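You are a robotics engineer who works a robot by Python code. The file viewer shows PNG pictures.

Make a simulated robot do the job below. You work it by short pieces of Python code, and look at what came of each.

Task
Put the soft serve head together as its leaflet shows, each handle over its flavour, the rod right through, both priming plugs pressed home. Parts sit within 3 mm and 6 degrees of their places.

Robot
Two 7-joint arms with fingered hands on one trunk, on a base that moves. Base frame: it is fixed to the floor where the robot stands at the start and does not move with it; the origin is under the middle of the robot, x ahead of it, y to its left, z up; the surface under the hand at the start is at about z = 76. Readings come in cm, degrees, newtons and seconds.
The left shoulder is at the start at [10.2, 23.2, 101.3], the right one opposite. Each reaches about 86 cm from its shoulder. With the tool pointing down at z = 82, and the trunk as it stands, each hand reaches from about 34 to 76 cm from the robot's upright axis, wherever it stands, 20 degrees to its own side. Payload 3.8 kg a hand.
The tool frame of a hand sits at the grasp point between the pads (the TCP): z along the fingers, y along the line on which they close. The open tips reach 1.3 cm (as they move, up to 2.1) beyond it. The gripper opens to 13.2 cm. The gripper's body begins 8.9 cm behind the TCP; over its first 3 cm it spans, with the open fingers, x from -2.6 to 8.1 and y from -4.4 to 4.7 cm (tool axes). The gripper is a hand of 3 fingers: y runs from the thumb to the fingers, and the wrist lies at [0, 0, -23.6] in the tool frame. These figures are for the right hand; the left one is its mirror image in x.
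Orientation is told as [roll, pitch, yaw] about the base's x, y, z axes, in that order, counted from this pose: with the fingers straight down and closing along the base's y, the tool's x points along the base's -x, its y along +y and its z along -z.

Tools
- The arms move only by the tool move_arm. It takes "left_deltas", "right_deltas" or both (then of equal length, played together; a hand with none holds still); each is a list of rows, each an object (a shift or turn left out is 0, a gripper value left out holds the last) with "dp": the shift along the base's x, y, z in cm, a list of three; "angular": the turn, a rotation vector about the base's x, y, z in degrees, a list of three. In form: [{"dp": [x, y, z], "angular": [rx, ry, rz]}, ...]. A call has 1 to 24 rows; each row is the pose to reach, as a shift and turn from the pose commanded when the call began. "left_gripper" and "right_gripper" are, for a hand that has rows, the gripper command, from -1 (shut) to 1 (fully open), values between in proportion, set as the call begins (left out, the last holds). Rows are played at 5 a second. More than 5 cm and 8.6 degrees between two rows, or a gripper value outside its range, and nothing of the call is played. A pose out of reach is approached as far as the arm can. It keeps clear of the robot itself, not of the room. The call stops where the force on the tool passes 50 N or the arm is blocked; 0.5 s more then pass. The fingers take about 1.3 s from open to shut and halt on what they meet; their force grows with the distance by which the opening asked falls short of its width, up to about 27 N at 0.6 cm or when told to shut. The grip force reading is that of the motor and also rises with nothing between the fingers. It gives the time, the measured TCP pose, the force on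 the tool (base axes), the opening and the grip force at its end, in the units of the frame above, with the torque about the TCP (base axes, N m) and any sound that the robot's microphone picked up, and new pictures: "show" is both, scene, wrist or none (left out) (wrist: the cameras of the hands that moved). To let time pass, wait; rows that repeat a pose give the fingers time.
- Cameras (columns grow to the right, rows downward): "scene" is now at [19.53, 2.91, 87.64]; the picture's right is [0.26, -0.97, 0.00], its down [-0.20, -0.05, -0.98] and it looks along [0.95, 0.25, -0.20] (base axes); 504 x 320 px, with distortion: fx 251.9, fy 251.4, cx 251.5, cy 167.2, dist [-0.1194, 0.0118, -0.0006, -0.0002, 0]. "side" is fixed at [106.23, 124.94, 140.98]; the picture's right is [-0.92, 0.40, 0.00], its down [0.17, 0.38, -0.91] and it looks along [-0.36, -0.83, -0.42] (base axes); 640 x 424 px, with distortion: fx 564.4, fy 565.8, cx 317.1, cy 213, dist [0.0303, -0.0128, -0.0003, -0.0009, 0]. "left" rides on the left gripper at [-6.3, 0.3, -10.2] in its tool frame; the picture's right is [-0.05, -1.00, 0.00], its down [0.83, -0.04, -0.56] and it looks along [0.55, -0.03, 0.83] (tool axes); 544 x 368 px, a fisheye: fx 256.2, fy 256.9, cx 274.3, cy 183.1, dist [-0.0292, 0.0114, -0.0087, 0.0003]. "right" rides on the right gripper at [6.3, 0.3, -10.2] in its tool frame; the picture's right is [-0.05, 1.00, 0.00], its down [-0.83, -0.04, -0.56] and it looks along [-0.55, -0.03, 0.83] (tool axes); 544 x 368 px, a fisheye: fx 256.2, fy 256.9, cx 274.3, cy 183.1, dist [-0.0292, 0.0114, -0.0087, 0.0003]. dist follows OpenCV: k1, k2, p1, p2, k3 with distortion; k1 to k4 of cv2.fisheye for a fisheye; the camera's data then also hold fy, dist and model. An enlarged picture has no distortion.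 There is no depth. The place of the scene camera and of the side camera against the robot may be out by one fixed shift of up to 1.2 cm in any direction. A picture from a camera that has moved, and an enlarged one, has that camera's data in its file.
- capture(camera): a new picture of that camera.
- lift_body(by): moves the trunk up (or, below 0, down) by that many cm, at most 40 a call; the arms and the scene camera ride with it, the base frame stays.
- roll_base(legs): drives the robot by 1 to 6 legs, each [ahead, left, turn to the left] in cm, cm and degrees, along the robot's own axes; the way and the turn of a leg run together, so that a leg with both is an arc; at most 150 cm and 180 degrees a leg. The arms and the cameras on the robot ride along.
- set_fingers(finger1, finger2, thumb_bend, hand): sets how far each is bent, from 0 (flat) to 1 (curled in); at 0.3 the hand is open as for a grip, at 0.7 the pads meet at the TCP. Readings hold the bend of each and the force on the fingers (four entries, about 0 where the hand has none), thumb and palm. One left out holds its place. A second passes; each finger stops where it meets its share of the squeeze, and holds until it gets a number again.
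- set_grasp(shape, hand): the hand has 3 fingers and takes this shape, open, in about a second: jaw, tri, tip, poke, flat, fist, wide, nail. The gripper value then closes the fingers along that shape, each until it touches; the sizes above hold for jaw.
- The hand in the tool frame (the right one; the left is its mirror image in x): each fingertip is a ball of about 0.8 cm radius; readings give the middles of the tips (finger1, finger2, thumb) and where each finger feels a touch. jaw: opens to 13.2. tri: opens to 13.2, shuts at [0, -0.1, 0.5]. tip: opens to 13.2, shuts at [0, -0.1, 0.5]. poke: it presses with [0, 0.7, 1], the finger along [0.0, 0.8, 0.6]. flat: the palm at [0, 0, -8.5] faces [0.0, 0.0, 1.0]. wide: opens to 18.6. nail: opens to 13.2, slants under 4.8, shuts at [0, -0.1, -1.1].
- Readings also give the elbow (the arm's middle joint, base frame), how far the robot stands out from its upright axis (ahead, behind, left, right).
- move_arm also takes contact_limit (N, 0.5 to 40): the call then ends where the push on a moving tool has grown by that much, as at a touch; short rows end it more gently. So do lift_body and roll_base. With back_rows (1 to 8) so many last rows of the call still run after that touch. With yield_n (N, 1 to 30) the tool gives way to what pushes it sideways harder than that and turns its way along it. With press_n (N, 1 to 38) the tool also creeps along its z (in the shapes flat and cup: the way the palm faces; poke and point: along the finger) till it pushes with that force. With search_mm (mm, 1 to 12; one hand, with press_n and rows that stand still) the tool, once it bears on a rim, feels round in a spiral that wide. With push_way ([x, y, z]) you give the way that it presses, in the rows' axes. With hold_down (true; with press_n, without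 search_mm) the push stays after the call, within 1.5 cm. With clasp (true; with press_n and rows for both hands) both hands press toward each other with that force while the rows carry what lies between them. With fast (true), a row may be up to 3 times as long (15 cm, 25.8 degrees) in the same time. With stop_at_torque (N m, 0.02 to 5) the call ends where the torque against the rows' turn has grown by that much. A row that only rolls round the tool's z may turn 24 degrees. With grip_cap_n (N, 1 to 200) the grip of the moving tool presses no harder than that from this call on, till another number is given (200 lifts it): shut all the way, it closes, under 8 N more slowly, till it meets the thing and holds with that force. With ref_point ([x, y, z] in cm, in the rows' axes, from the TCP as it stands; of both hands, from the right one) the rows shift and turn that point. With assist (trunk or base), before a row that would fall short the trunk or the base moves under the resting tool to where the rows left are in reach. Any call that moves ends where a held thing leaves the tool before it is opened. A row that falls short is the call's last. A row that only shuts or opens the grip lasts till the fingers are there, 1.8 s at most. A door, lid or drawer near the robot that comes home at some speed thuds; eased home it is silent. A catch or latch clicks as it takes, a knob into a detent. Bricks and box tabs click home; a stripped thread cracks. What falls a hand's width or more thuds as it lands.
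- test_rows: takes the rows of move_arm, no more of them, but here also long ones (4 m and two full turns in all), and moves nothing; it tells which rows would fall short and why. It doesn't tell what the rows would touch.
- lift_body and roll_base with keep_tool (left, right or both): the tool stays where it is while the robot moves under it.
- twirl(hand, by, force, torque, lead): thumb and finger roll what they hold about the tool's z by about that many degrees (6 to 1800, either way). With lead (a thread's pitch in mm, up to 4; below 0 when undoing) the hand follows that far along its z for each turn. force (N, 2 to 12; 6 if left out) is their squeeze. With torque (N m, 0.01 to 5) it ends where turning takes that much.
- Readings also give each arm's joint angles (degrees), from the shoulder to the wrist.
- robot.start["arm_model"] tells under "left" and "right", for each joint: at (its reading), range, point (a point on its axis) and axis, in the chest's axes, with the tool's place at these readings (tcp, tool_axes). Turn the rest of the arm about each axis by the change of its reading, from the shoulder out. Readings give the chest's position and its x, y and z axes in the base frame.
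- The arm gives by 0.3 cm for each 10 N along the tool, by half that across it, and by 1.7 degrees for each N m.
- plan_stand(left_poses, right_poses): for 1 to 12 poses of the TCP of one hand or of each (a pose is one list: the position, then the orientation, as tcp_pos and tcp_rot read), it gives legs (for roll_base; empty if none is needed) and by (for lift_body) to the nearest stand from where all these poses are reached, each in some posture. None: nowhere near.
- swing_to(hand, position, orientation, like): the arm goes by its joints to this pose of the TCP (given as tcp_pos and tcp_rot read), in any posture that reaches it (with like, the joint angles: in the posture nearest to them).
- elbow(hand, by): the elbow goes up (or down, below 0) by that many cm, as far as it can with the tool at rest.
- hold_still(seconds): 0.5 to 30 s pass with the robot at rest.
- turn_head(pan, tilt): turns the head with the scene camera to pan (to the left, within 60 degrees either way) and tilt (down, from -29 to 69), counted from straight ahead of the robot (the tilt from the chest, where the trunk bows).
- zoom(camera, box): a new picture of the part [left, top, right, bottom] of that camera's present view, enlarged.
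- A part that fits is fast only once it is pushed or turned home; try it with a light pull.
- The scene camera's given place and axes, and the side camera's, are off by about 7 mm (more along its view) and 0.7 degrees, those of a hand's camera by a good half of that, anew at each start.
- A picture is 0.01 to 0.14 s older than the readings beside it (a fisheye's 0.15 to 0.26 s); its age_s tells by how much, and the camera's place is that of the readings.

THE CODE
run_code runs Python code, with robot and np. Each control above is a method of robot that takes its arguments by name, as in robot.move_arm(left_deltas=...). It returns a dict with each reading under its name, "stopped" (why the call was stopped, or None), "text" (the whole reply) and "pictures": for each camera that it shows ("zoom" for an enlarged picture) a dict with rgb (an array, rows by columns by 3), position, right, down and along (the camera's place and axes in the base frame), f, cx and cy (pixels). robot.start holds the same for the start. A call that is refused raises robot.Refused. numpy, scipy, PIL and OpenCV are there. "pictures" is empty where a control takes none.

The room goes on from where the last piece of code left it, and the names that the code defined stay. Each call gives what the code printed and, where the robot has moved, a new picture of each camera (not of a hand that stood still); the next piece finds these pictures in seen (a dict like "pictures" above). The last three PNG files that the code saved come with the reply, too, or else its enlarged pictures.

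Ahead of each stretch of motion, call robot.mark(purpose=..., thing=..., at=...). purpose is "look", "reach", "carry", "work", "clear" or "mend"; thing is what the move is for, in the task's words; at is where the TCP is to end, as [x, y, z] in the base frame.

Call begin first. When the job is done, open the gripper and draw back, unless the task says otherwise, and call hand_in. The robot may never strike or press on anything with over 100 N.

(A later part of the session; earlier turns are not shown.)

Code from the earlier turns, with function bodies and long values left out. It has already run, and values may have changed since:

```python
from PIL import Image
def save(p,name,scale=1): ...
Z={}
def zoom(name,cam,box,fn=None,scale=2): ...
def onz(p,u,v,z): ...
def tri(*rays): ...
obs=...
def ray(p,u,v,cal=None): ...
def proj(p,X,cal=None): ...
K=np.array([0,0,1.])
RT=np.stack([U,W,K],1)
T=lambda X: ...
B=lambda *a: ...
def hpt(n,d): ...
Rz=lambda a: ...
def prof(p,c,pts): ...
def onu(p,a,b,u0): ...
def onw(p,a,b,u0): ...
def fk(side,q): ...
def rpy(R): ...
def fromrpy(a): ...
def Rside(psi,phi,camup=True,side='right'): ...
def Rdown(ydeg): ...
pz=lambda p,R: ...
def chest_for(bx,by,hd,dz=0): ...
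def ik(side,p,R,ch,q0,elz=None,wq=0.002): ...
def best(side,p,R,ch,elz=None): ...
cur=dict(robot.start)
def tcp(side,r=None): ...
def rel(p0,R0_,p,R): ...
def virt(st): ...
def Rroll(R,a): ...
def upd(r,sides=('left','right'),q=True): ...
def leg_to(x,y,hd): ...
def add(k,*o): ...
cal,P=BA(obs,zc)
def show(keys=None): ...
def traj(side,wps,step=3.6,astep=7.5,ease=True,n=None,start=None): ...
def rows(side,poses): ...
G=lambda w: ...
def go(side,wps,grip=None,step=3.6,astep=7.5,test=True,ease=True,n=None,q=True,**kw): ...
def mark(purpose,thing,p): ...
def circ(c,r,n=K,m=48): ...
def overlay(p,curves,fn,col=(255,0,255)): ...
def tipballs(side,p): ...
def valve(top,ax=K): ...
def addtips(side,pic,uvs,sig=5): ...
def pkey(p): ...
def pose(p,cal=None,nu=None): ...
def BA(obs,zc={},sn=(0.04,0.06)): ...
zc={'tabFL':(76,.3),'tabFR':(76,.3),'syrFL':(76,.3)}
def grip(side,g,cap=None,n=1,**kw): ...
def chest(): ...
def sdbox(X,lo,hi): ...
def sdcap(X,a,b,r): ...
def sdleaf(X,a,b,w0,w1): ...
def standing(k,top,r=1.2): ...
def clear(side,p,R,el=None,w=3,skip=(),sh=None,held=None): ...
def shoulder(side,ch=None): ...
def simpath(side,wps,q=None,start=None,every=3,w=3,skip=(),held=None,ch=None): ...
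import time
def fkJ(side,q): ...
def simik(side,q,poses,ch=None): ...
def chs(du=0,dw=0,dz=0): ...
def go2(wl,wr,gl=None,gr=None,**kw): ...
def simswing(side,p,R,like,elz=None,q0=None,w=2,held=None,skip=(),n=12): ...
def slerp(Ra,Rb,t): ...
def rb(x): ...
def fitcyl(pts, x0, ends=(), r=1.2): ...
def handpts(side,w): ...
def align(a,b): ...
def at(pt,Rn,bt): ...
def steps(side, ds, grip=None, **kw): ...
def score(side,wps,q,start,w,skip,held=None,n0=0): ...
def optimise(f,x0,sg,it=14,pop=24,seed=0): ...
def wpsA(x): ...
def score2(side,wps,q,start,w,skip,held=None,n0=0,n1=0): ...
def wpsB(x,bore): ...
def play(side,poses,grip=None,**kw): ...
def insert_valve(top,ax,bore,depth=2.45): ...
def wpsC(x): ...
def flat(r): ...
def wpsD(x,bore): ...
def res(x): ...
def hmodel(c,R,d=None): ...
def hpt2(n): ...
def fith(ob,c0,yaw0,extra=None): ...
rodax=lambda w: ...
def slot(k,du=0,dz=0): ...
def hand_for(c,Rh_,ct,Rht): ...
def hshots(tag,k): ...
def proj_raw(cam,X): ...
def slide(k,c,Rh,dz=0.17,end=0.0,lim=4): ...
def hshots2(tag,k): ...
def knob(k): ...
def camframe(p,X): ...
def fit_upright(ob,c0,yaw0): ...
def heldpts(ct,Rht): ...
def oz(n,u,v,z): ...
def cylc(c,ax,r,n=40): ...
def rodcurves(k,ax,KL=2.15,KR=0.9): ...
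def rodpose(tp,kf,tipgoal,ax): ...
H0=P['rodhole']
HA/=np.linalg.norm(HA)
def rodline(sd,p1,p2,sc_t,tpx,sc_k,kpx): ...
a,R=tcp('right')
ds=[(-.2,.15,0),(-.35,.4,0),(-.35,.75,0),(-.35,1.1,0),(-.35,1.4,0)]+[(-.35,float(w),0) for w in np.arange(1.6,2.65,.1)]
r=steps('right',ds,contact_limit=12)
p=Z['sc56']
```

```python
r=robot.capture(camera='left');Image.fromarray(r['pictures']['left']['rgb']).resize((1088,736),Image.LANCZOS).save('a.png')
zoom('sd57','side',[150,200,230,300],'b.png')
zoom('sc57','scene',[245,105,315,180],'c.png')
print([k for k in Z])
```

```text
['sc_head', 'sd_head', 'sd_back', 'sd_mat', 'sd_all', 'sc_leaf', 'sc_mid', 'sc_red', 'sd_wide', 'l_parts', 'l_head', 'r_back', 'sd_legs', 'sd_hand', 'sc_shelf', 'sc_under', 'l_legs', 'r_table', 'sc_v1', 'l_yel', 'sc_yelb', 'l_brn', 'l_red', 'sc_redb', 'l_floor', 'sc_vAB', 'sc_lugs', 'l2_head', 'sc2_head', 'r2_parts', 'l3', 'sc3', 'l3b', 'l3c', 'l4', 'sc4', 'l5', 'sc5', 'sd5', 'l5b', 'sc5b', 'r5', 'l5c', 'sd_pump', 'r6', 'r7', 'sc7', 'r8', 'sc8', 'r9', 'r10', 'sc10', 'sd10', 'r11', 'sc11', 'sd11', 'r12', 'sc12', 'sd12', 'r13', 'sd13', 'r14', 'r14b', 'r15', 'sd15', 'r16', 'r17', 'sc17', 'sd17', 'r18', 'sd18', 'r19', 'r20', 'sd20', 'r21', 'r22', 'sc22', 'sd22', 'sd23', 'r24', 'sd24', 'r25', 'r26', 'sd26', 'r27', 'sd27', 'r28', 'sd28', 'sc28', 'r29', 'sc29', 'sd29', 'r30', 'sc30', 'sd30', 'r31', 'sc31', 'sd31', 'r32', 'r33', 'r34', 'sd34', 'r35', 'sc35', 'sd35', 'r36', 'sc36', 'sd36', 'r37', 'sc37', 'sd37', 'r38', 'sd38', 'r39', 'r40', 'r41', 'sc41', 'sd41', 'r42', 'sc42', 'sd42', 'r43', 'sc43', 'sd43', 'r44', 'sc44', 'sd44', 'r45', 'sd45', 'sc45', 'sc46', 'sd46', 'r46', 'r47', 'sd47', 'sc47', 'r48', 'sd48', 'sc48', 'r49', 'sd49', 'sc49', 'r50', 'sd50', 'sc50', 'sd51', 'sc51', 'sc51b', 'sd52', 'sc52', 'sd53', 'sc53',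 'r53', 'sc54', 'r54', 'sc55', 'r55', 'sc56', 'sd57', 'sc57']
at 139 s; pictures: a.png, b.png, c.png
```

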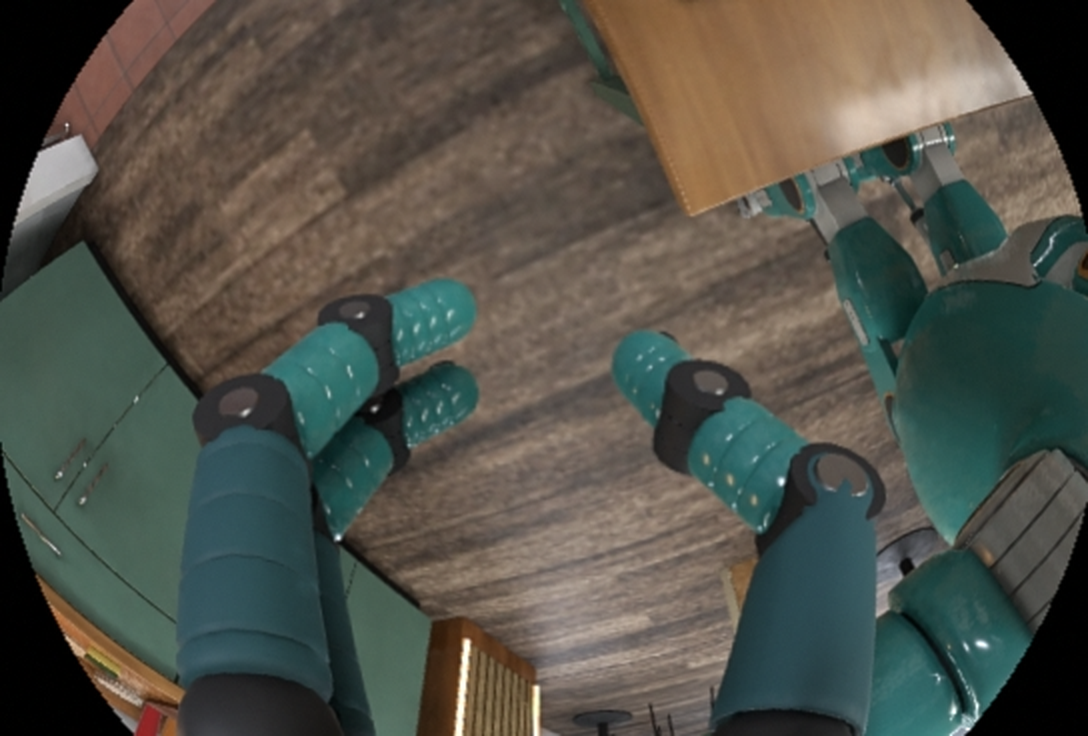

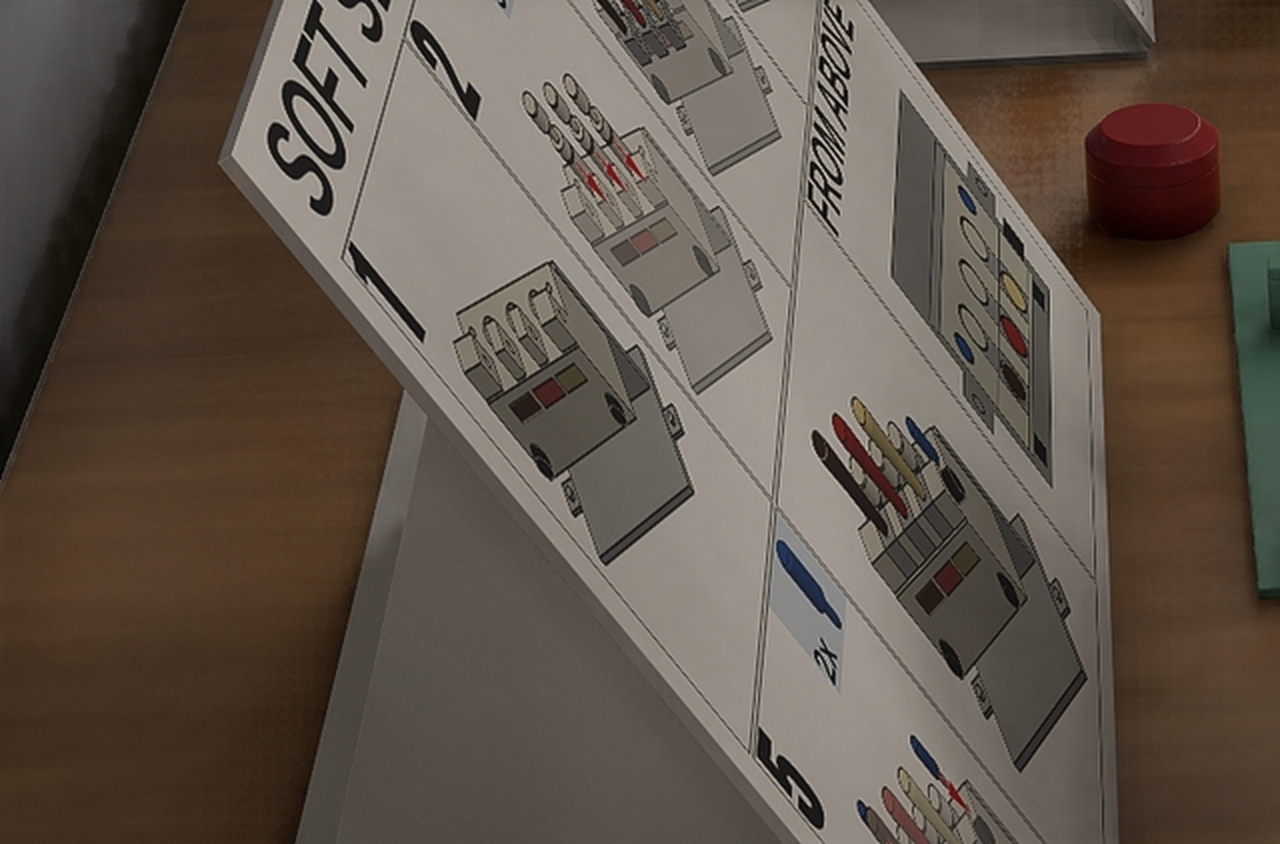

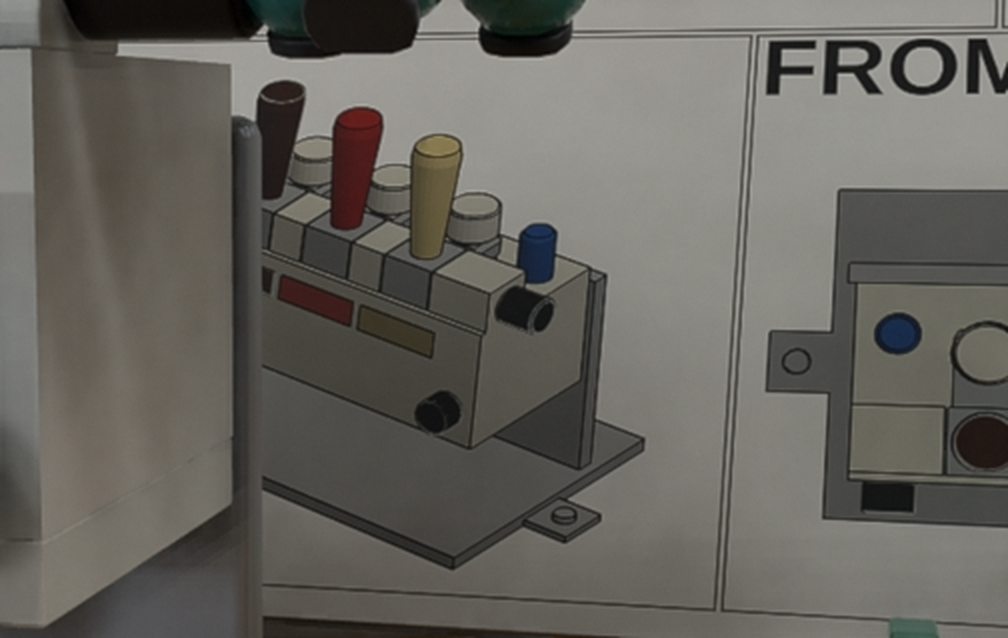

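```python
BA(obs,zc)
for k in ['plL','plR','pL','pR']: print(k,T(P[k]))
def plugc(top,ax=K,r=0.77,h=2.5):
    e1=np.cross(ax,RT[:,0]);e1/=np.linalg.norm(e1);e2=np.cross(ax,e1);t=np.linspace(0,2*np.pi,40);C=np.outer(np.cos(t),e1)+np.outer(np.sin(t),e2)
    return [top+0.55*C,top-0.25*ax+r*C,top-(h-.1)*ax+r*C]
overlay(Z['sc48'],plugc(P['plL'])+plugc(P['plR']),'a.png');overlay(Z['sd47'],plugc(P['plL'])+plugc(P['plR']),'b.png')
R0=Rdown(-0.4)
for k in['pR','pL']:
    print(k,robot.test_rows(right_deltas=rows('right',[(P[k]+B(-.3,0,6),R0),(P[k]+B(-.3,0,2),R0)]))['text'])
po=lambda p,R:[float(x) for x in np.r_[p,rpy(R)]]
print(robot.plan_stand(right_poses=[po(P['pL']+B(-.3,0,6),R0),po(P['pL']+B(-.3,0,2),R0),po(P['plL']+B(-.3,0,-.5),R0)])['text'])
print('left sim')
q,st=simpath('left',[(B(44,66,102),Rdown(40)),(B(49,45,99),Rdown(15)),(B(54.9,30.7,84),R0),(B(54.9,30.7,79.9),R0)],every=3,w=2.2)
q,st=simpath('left',[(B(54.9,30.7,84),R0),(B(58,42,95),R0),(B(57,60,97),R0),(B(53.4,66,93),R0),(B(53.4,66,89.6),R0)],q=q,start=st,every=3,w=1)
```

```text
{'scene': array([0.26, 0.93, 0.46, 0.5 , 0.34, 0.17]), 'side': array([ 0.4 ,  0.66, -0.05, -0.45,  0.38, -0.1 ]), 'left': array([ 0.05, -0.44,  0.05,  0.13,  0.06,  0.04]), 'right': array([ 0.13,  0.32, -0.09, -0.18, -0.61, -0.16])} rms 0.54
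plL [55.21 30.7  80.33]
plR [55.17 24.67 80.3 ]
pL [53.66 65.99 87.62]
pR [53.51 50.58 87.58]
pR every row is in reach
right fingertips at the last pose, as now bent (base frame): [[63.8, 35.4, 89.2], [66.2, 35.4, 89.2], [65.0, 33.4, 89.3]]
pL right hand would fall short: row 1, 2 (row 1: the arm is stretched; short by 2.5 cm and 11.0 degrees; no clear posture reaches the last pose from here; it does with the base 7.1 cm ahead and 7.1 to the left; it does with the tool turned by [11.0, -11.0, 0.0] degrees about the base axes; with assist the robot looks for a place from which the rows are in reach)
right fingertips at the last pose, as now bent (base frame): [[68.1, 50.1, 89.3], [70.5, 50.1, 89.2], [69.3, 48.1, 89.3]]
legs: [[7.5, 7.5, 0.0], [0.0, 0.0, 15.0]]
by: 0.0
left sim
0 [ 40.  81. 100.] [ 134.  122.  -68.  118.  -61.  115. -156.] 12.3 el [ 16.  93. 109.] [('kC', 15.4), ('lug4', 15.5)]
3 [ 41.  79. 101.] [ 123.  119.  -54.  117.  -57.  115. -164.] 0.0 el [ 18.  93. 111.] [('kC', 14.7), ('lug4', 15.1)]
6 [ 42.  75. 102.] [ 102.  113.  -30.  117.  -54.  115. -134.] 0.0 el [ 21.  92. 111.] [('kC', 12.2), ('lug4', 13.2)]
9 [ 43.  70. 102.] [ 162.  104.  -91.  120.  -55.  112. -102.] 0.0 el [ 25.  91. 113.] [('kC', 8.3), ('lug4', 11.5)]
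12 [ 45.  64. 102.] [162.  93. -92. 119. -53. 104. -81.] 0.0 el [ 29.  88. 116.] [('kC', 4.6), ('kT', 6.6)]
15 [ 47.  53. 101.] [160.  75. -91. 115. -52.  95. -83.] 0.0 el [ 36.  81. 120.] [('kV', 2.9), ('kT', 3.9)]
18 [49. 44. 98.] [156.  57. -90. 105. -55.  90. -88.] 0.0 el [ 41.  72. 120.] [('kV', 7.1), ('lug1', 8.3)]
21 [53. 35. 93.] [150.  42. -92.  93. -60.  85. -94.] 0.0 el [ 45.  64. 118.] [('plugs', 11.2), ('prop', 11.3)]
24 [55. 31. 84.] [ 143.   32.  -95.   86.  -67.   78. -100.] 0.0 el [ 47.  59. 113.] [('plugs', 2.4), ('table', 6.7)]
26 [55. 31. 80.] [139.  30. -97.  87. -70.  74. -99.] 0.0 el [ 48.  59. 111.] [('plugs', -0.5), ('table', 2.5)]
0 [55. 31. 82.] [ 141.   31.  -96.   86.  -68.   76. -100.] 0.0 el [ 47.  59. 112.] [('plugs', 0.1), ('table', 4.4)]
3 [56. 35. 91.] [ 147.   39.  -92.   85.  -63.   85. -106.] 0.0 el [ 46.  63. 116.] [('prop', 8.0), ('plugs', 9.1)]
6 [58. 44. 95.] [ 148.   52.  -91.   89.  -62.   91. -113.] 0.0 el [ 44.  70. 117.] [('prop', 6.5), ('body', 8.0)]
9 [58. 54. 97.] [ 148.   68.  -92.   97.  -62.   94. -121.] 0.0 el [ 40.  78. 117.] [('kV', 3.9), ('vV', 5.0)]
12 [55. 64. 96.] [ 147.   84.  -93.  105.  -64.   97. -129.] 0.0 el [ 35.  85. 115.] [('kC', 1.4), ('vC', 3.3)]
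15 [53. 66. 90.] [ 142.   91.  -96.  114.  -69.   89. -129.] 0.0 el [ 33.  88. 113.] [('lug4', -0.2), ('vC', 0.6)]
at 139 s; pictures: scene, side, a.png, b.png
```

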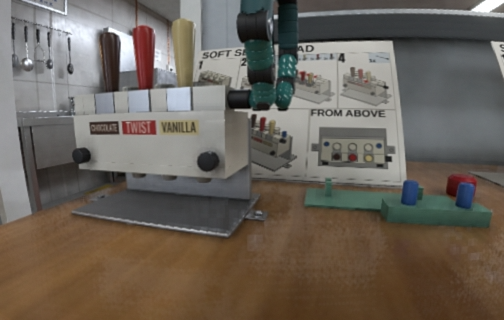

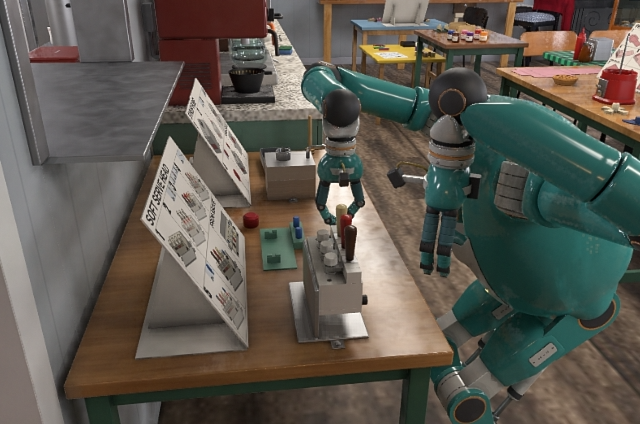

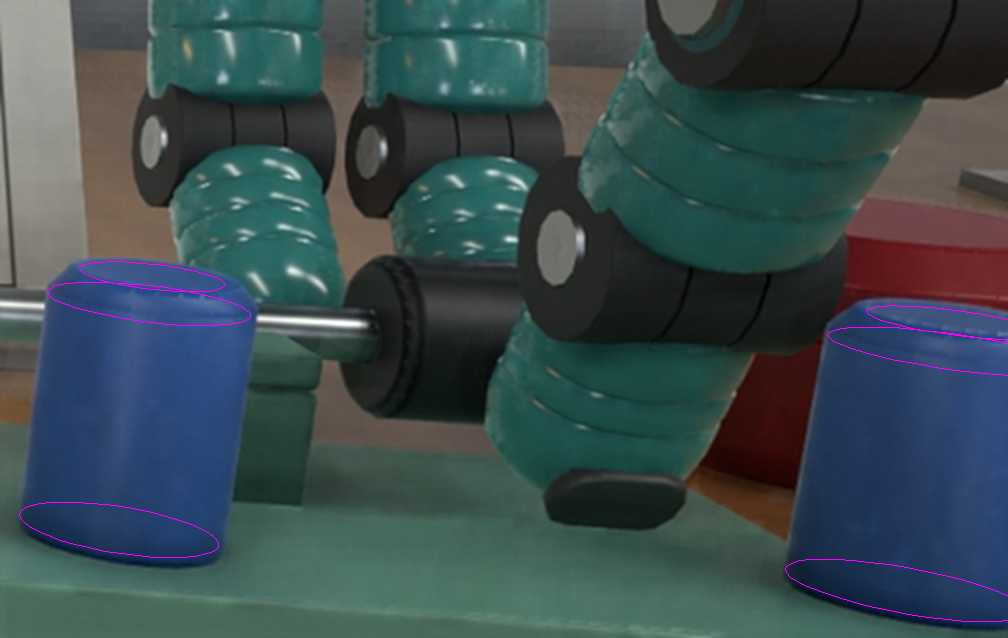

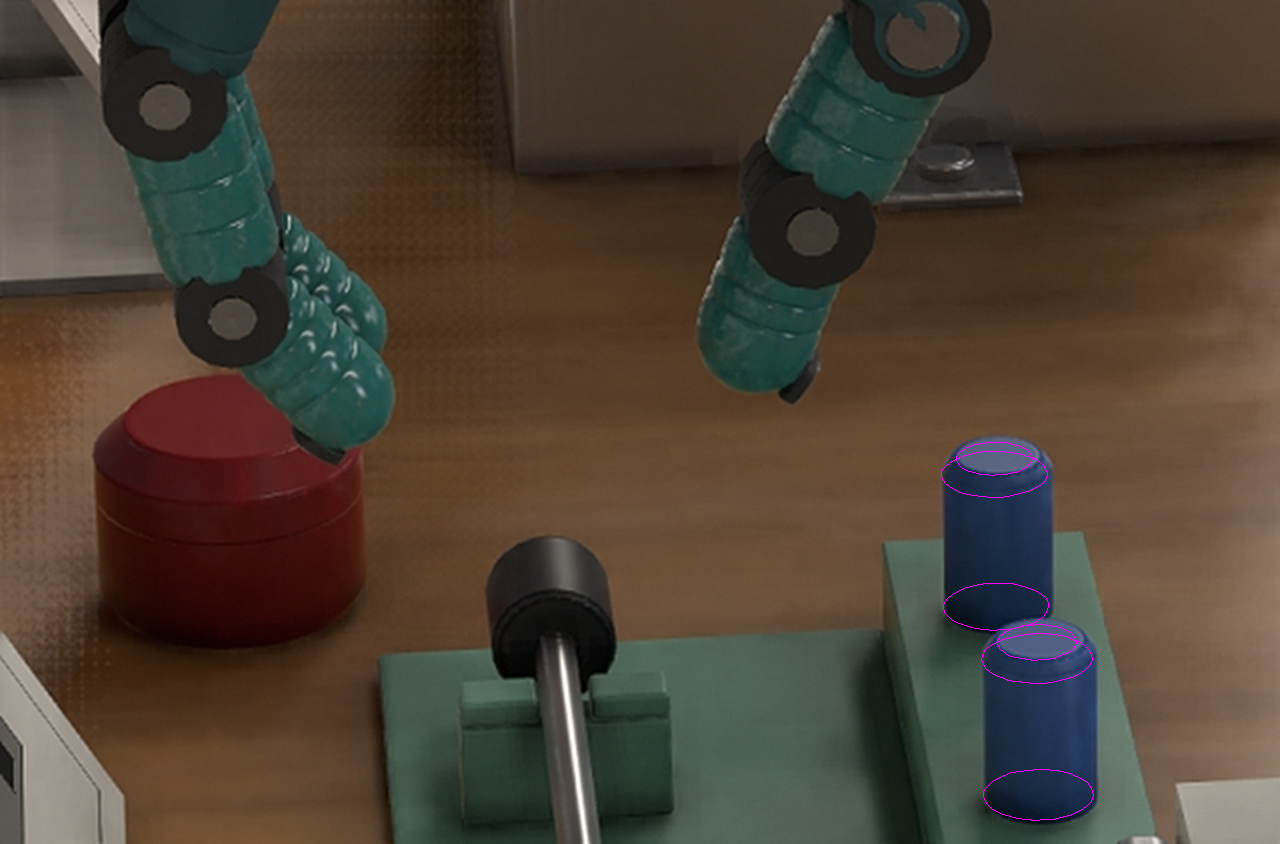

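```python
a,R=tcp('right');Rg=Rdown(-0.4)
pg=P['plR']+B(-0.33,0,-0.75+0.42)
wps=[(a+B(0.1,-3,0),R),(B(53.5,29,86.5),Rg),(pg+[0,0,3.4],Rg)]
simpath('right',wps,w=2.2)
mark('reach','priming plug',pg)
r=go('right',wps,grip=G(2.2),step=3.2)
time.sleep(.3)
zoom('r58','right',[210,60,350,200],'a.png')
zoom('sd58','side',[272,195,322,240],'b.png')
zoom('sc58','scene',[420,130,504,215],'c.png')
print(cur['right_fingertips'])
```

```text
0 [48. 43. 89.] [142.  39. -83. 101. 112. -85. 162.] 13.4 el [ 47.  14. 114.] [('lug1', 1.8), ('body', 2.6)]
3 [49. 39. 89.] [ 167.   43. -117.  108.  133.  -62.  162.] 0.0 el [ 40.  13. 125.] [('lug1', 5.6), ('body', 6.7)]
6 [50. 36. 89.] [ 164.   48. -114.  110.  128.  -65.  140.] 0.0 el [ 40.  10. 123.] [('plugs', 7.3), ('lug1', 8.1)]
9 [51. 35. 88.] [ 160.   52. -111.  110.  124.  -68.  118.] 0.0 el [ 41.   8. 121.] [('plugs', 6.5), ('lug1', 10.6)]
12 [52. 32. 87.] [ 156.   55. -109.  110.  120.  -71.   94.] 0.0 el [ 42.   6. 120.] [('plugs', 5.7), ('table', 10.0)]
15 [54. 28. 86.] [ 151.   62. -108.  111.  116.  -72.   70.] 0.0 el [ 41.   2. 117.] [('plugs', 4.2), ('table', 8.5)]
17 [55. 25. 83.] [ 148.   66. -111.  112.  112.  -70.   67.] 0.0 el [ 41.  -0. 116.] [('plugs', 1.7), ('table', 6.0)]
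t 143.5 stopped None
right T [54.77 24.77 83.35] rot [0.3, 0.0, 0.5] F [-0.3 -0.4 -0.9] tq [0.   0.02 0.02] w 2.18 gf 0.0 
   q [114.1, 64.9, -65.5, 112.0, 97.3, -95.4, -32.7] elbow [ 43.25  -2.99 104.  ]
["right joints allow a turn about the tool's z of: [200.0, -140.0]"]
[[1.25, 1.88, 0.41], [-1.2, 1.86, 0.54], [-0.05, -2.07, 0.41]]
at 143 s; pictures: scene, right, side, a.png, b.png, c.png
```

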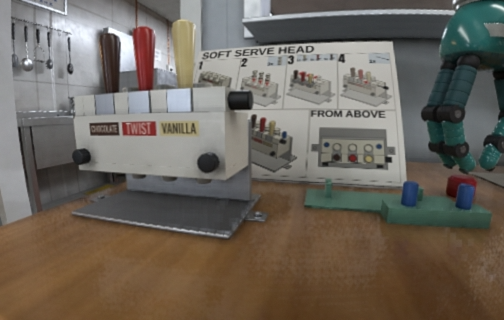

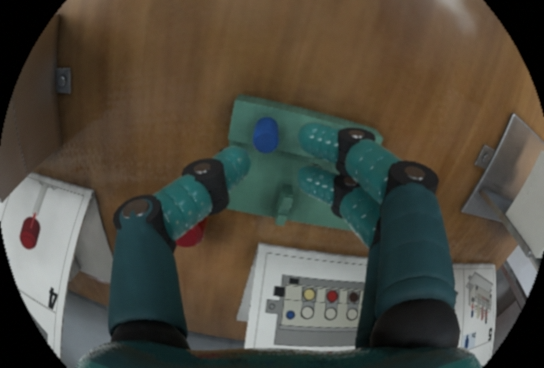

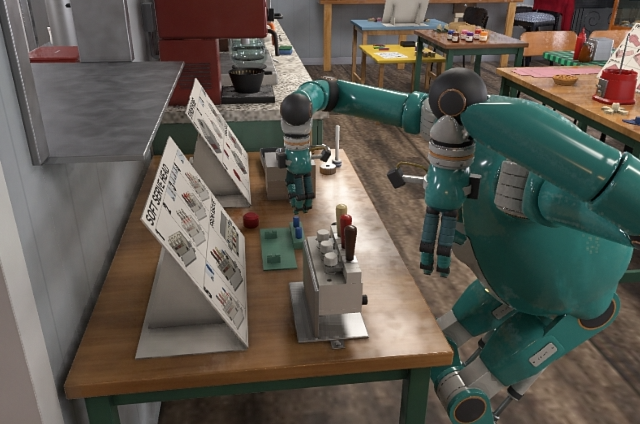

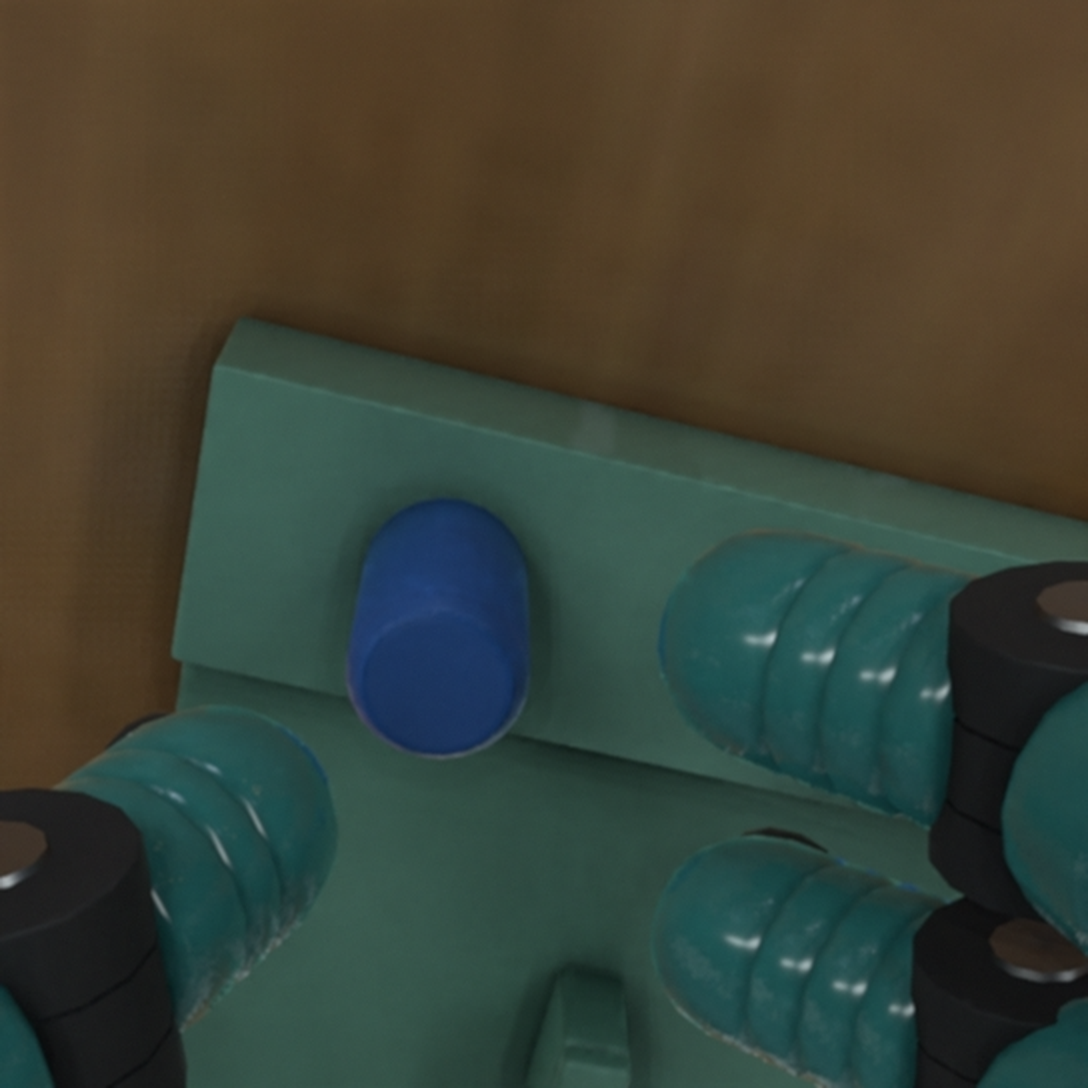

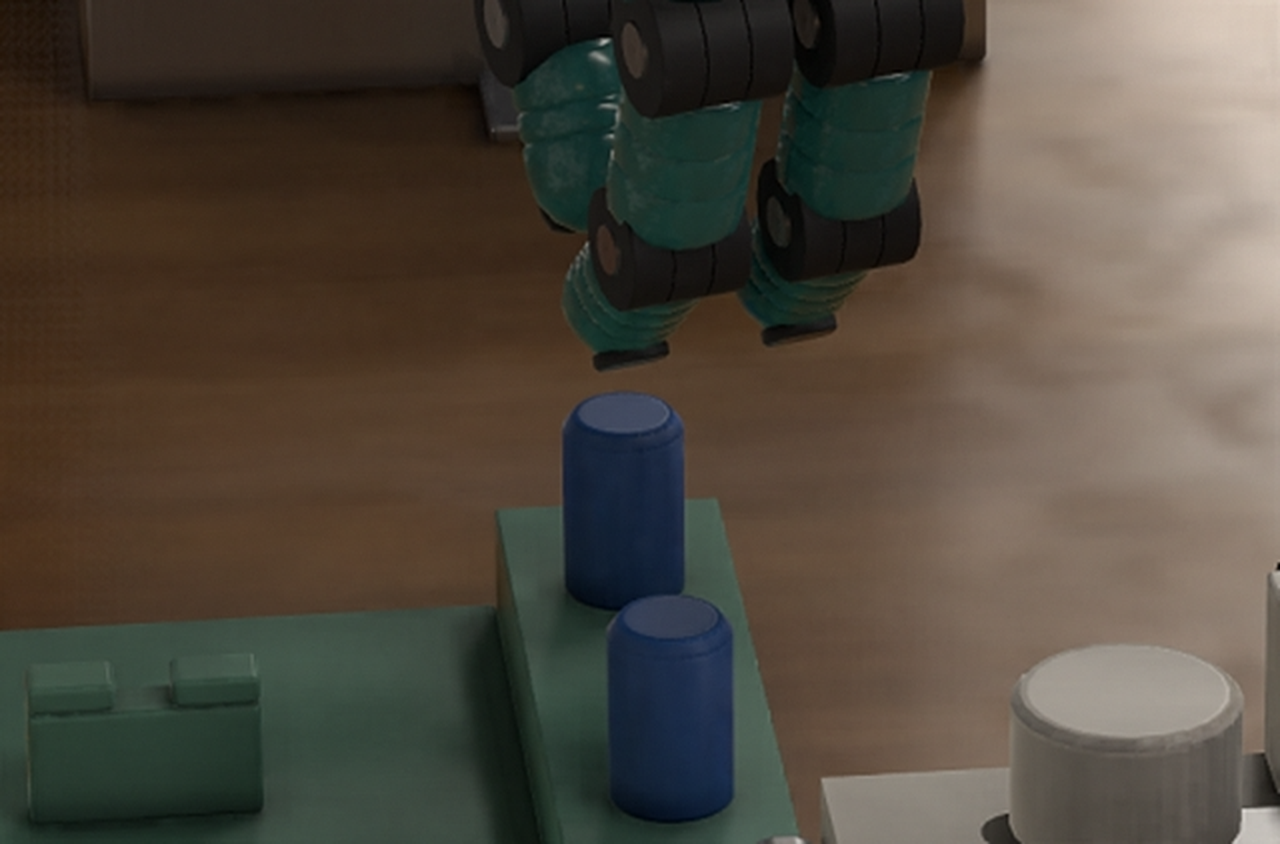

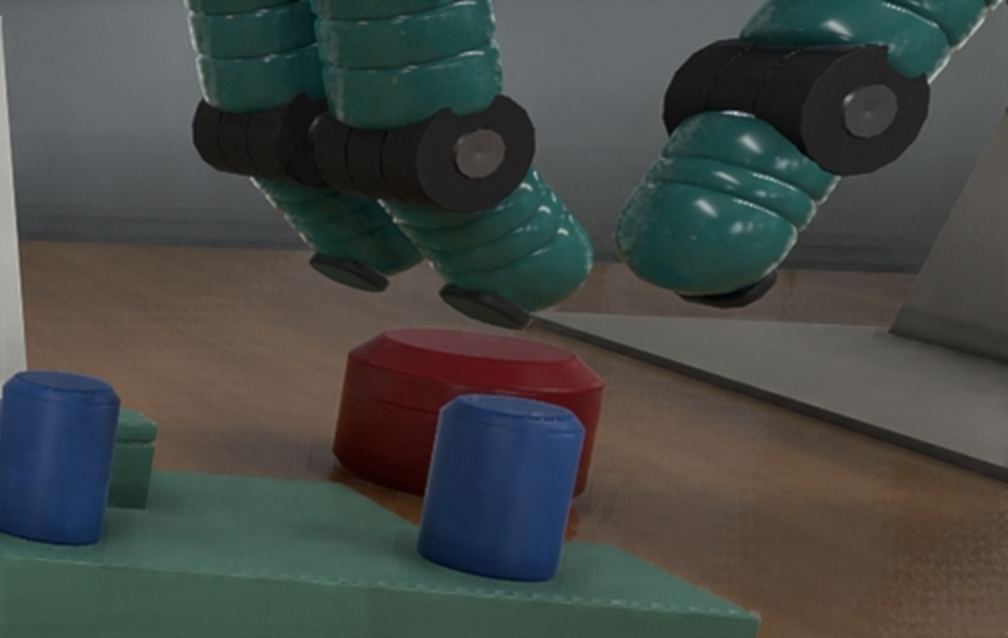

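```python
R0=np.diag([-1.,1.,-1.])
a,R=tcp('right');print(T(R[:,1]),rpy(Rdown(-0.4)))
add('plR',('r58',438,684),('sd58',624,413),('sc58',516,406));add('plL',('sd58',671,617),('sc58',62,381))
BA(obs,zc)
print(T(P['plR']),'in tool',R.T@(P['plR']-a))
p=Z['r58'];print('cam-frame',camframe(p,P['plR']))
def handcam_tool(p,px,z):
    # point seen at px in the hand picture, at height z, relative to the fingertips as the same camera sees them
    o,d=ray(p,*px);return o+d*(z-o[2])/d[2]
for i,s in enumerate([(782,652),(762,945),(215,830)]):
    X=a+R@np.array(cur['right_fingertips'][i]);o,d=ray(p,*s);Y=o+d*(X[2]+0.1-o[2])/d[2];print(i,R.T@(Y-a),cur['right_fingertips'][i])
print(R.T@(handcam_tool(p,(438,684),80.32)-a))
zoom('sc58b','scene',[70,10,270,125],'a.png')
```

```text
[-0.28  0.96  0.01] [   0.     0.  -106.2]
{'scene': array([0.27, 0.93, 0.45, 0.47, 0.38, 0.21]), 'side': array([ 0.33,  0.65, -0.  , -0.45,  0.41, -0.11]), 'left': array([ 0.07, -0.46,  0.04,  0.11,  0.04,  0.05]), 'right': array([ 0.16,  0.36, -0.08, -0.15, -0.66, -0.15])} rms 0.55
[55.16 24.59 80.28] in tool [-0.33 -0.29  3.07]
cam-frame [-0.49 -2.36 15.01]
0 [1.06 2.23 0.31] [1.25, 1.88, 0.41]
1 [-1.37  2.17  0.44] [-1.2, 1.86, 0.54]
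2 [-0.1  -1.78  0.31] [-0.05, -2.07, 0.41]
[-0.3  -0.3   3.03]
at 143 s; pictures: a.png
```

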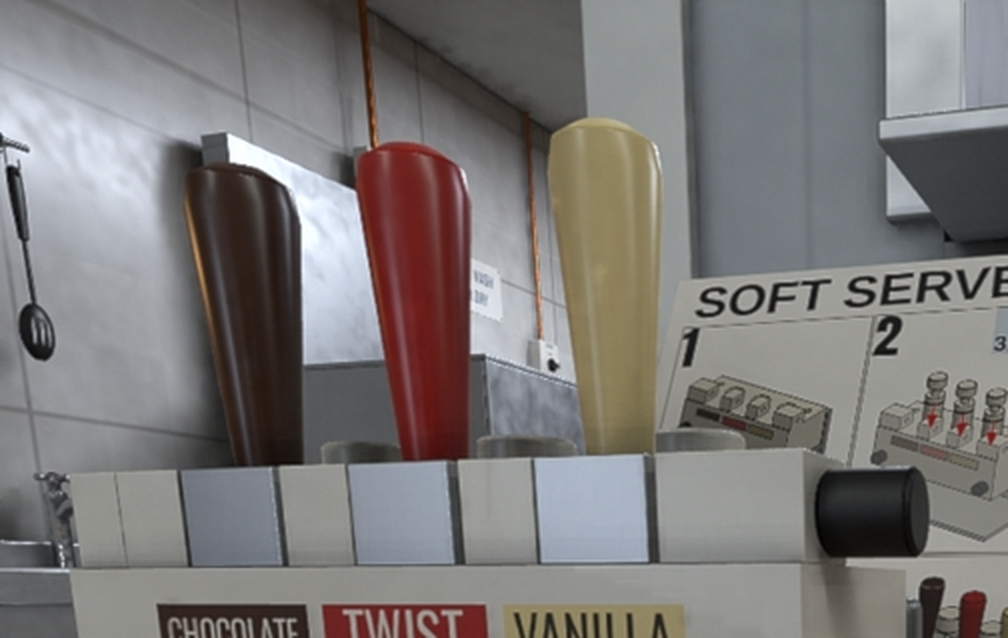

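```python
pg=a+R@np.array([-0.16,-0.88,0]);pg[2]=a[2]-3.45
mark('reach','priming plug',pg)
r=go('right',[(pg+[0,0,1.9],R),(pg,R)],step=1.0,contact_limit=4)
time.sleep(.3)
zoom('r59','right',[220,100,330,210],'a.png')
zoom('sd59','side',[277,205,317,240],'b.png')
zoom('sc59','scene',[425,160,504,215],'c.png')
print(cur['right_fingertips'],cur['right_finger forces'])
```

```text
t 145.4 stopped None
right T [55.23 24.13 80.08] rot [0.2, 0.1, 0.5] F [-1.   -0.49  0.1 ] tq [-0.01 -0.02  0.02] w 2.18 gf 0.1 
   q [111.8, 65.5, -69.0, 112.2, 94.2, -91.2, -34.0] elbow [ 43.28  -3.26 102.82]
["right joints allow a turn about the tool's z of: [200.0, -130.0]"]
[[1.25, 1.88, 0.41], [-1.2, 1.86, 0.54], [-0.05, -2.07, 0.41]] [0.1, 0.0, 0.0, 0.0, 0.0, 0.1]
at 145 s; pictures: scene, right, side, a.png, b.png, c.png
```

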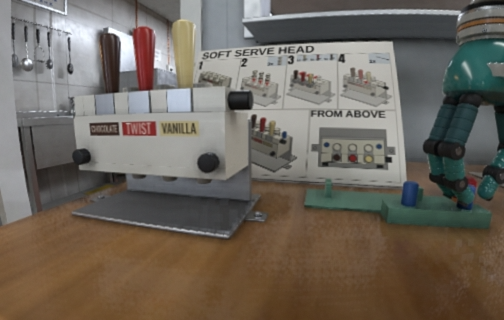

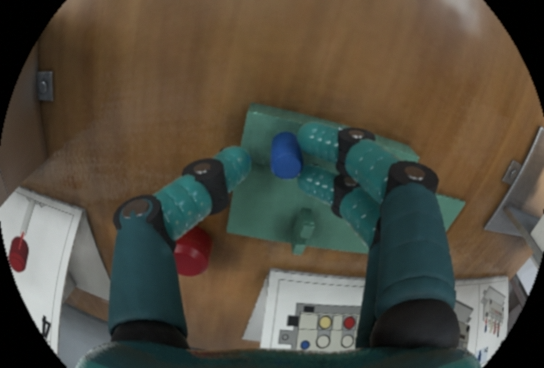

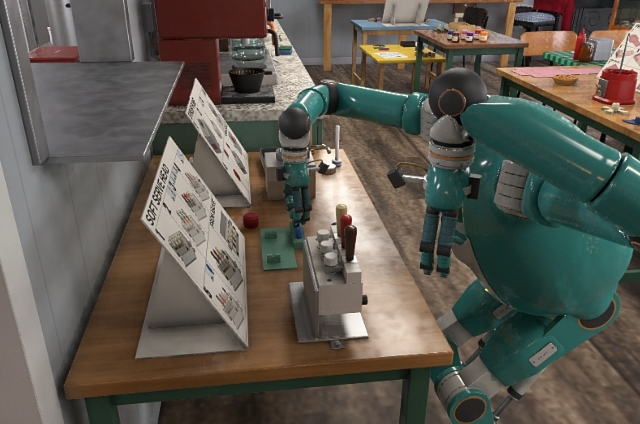

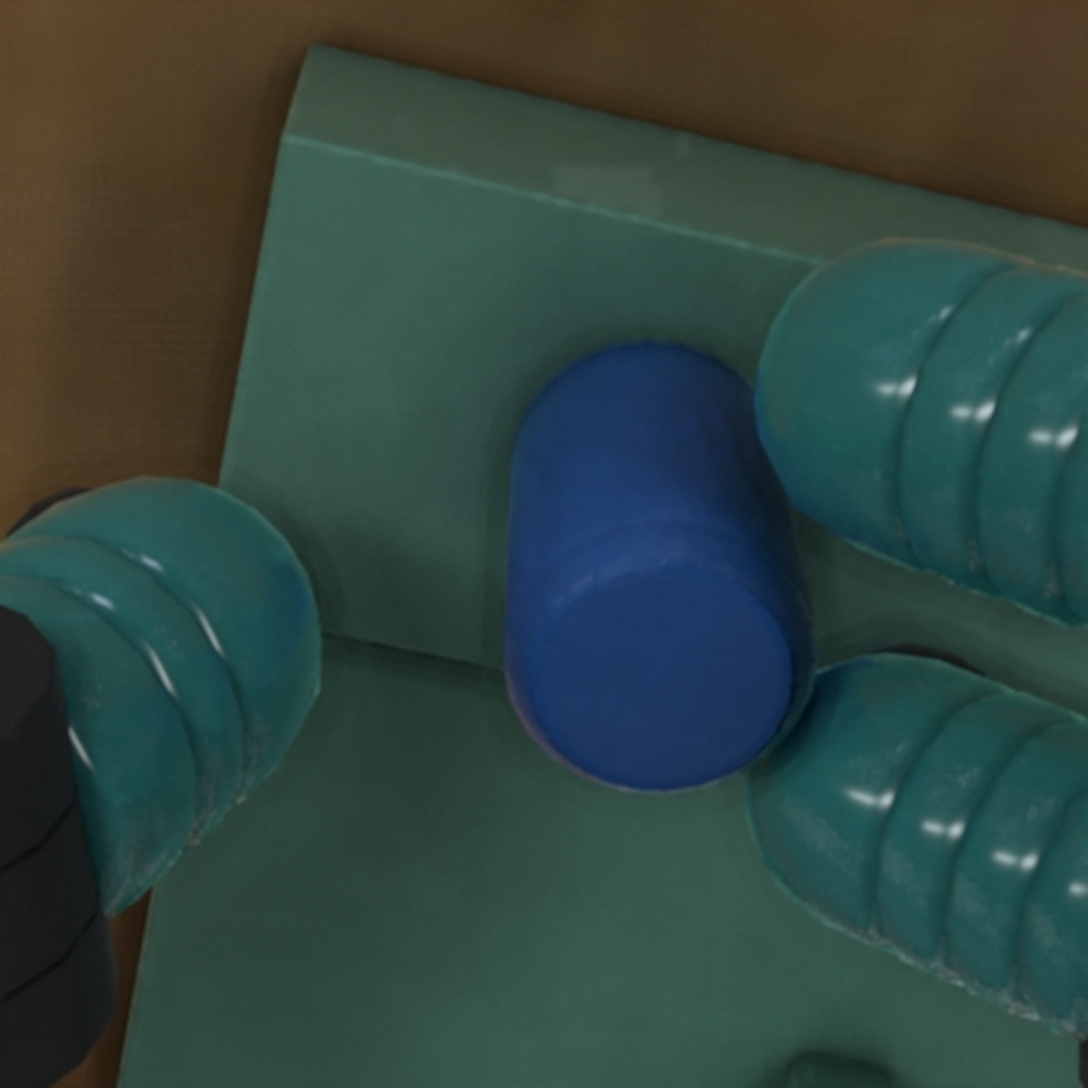

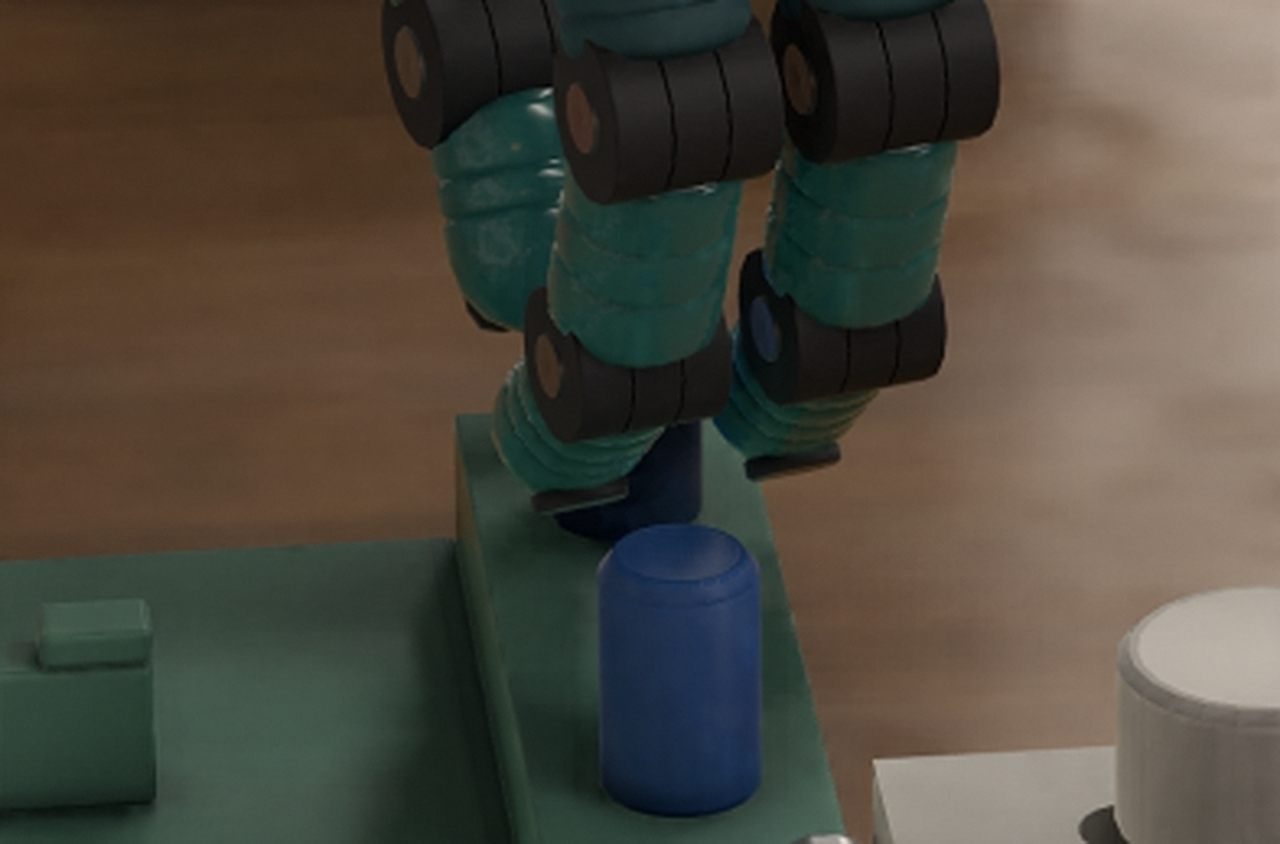

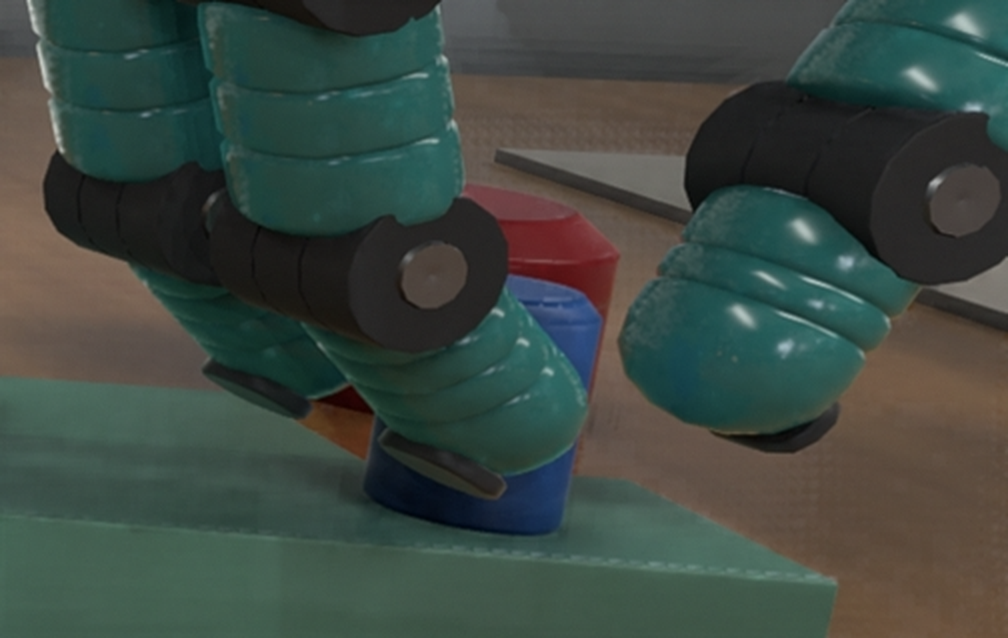

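```python
a,R=tcp('right');d=T(R@np.array([0.04,0.31,0]));d[2]=0
r=steps('right',[tuple(d),tuple(d),tuple(d)],grip=G(0.4))
time.sleep(.4)
r=upd(robot.move_arm(right_deltas=[{'dp':[0,0,0]}]),('right',)) if False else r
zoom('r60','right',[220,100,330,210],'a.png')
zoom('sc60','scene',[425,160,504,215],'c.png')
```

```text
t 146.5 stopped None
right T [55.15 24.34 80.06] rot [0.2, 0.0, 0.5] F [-0.03  0.1   0.9 ] tq [ 0.03  0.01 -0.01] w 0.95 gf 24.8 
   q [111.9, 65.1, -69.0, 112.2, 94.2, -91.2, -33.6] elbow [ 43.14  -3.14 102.7 ]
[[1.2, 0.95, 0.51], [-1.2, 1.17, 0.34], [-0.05, -1.01, 0.21]] [8.1, 9.3, 0.0, 0.1, 16.0, 0.1]
[]
at 146 s; pictures: scene, right, side, a.png, c.png
```

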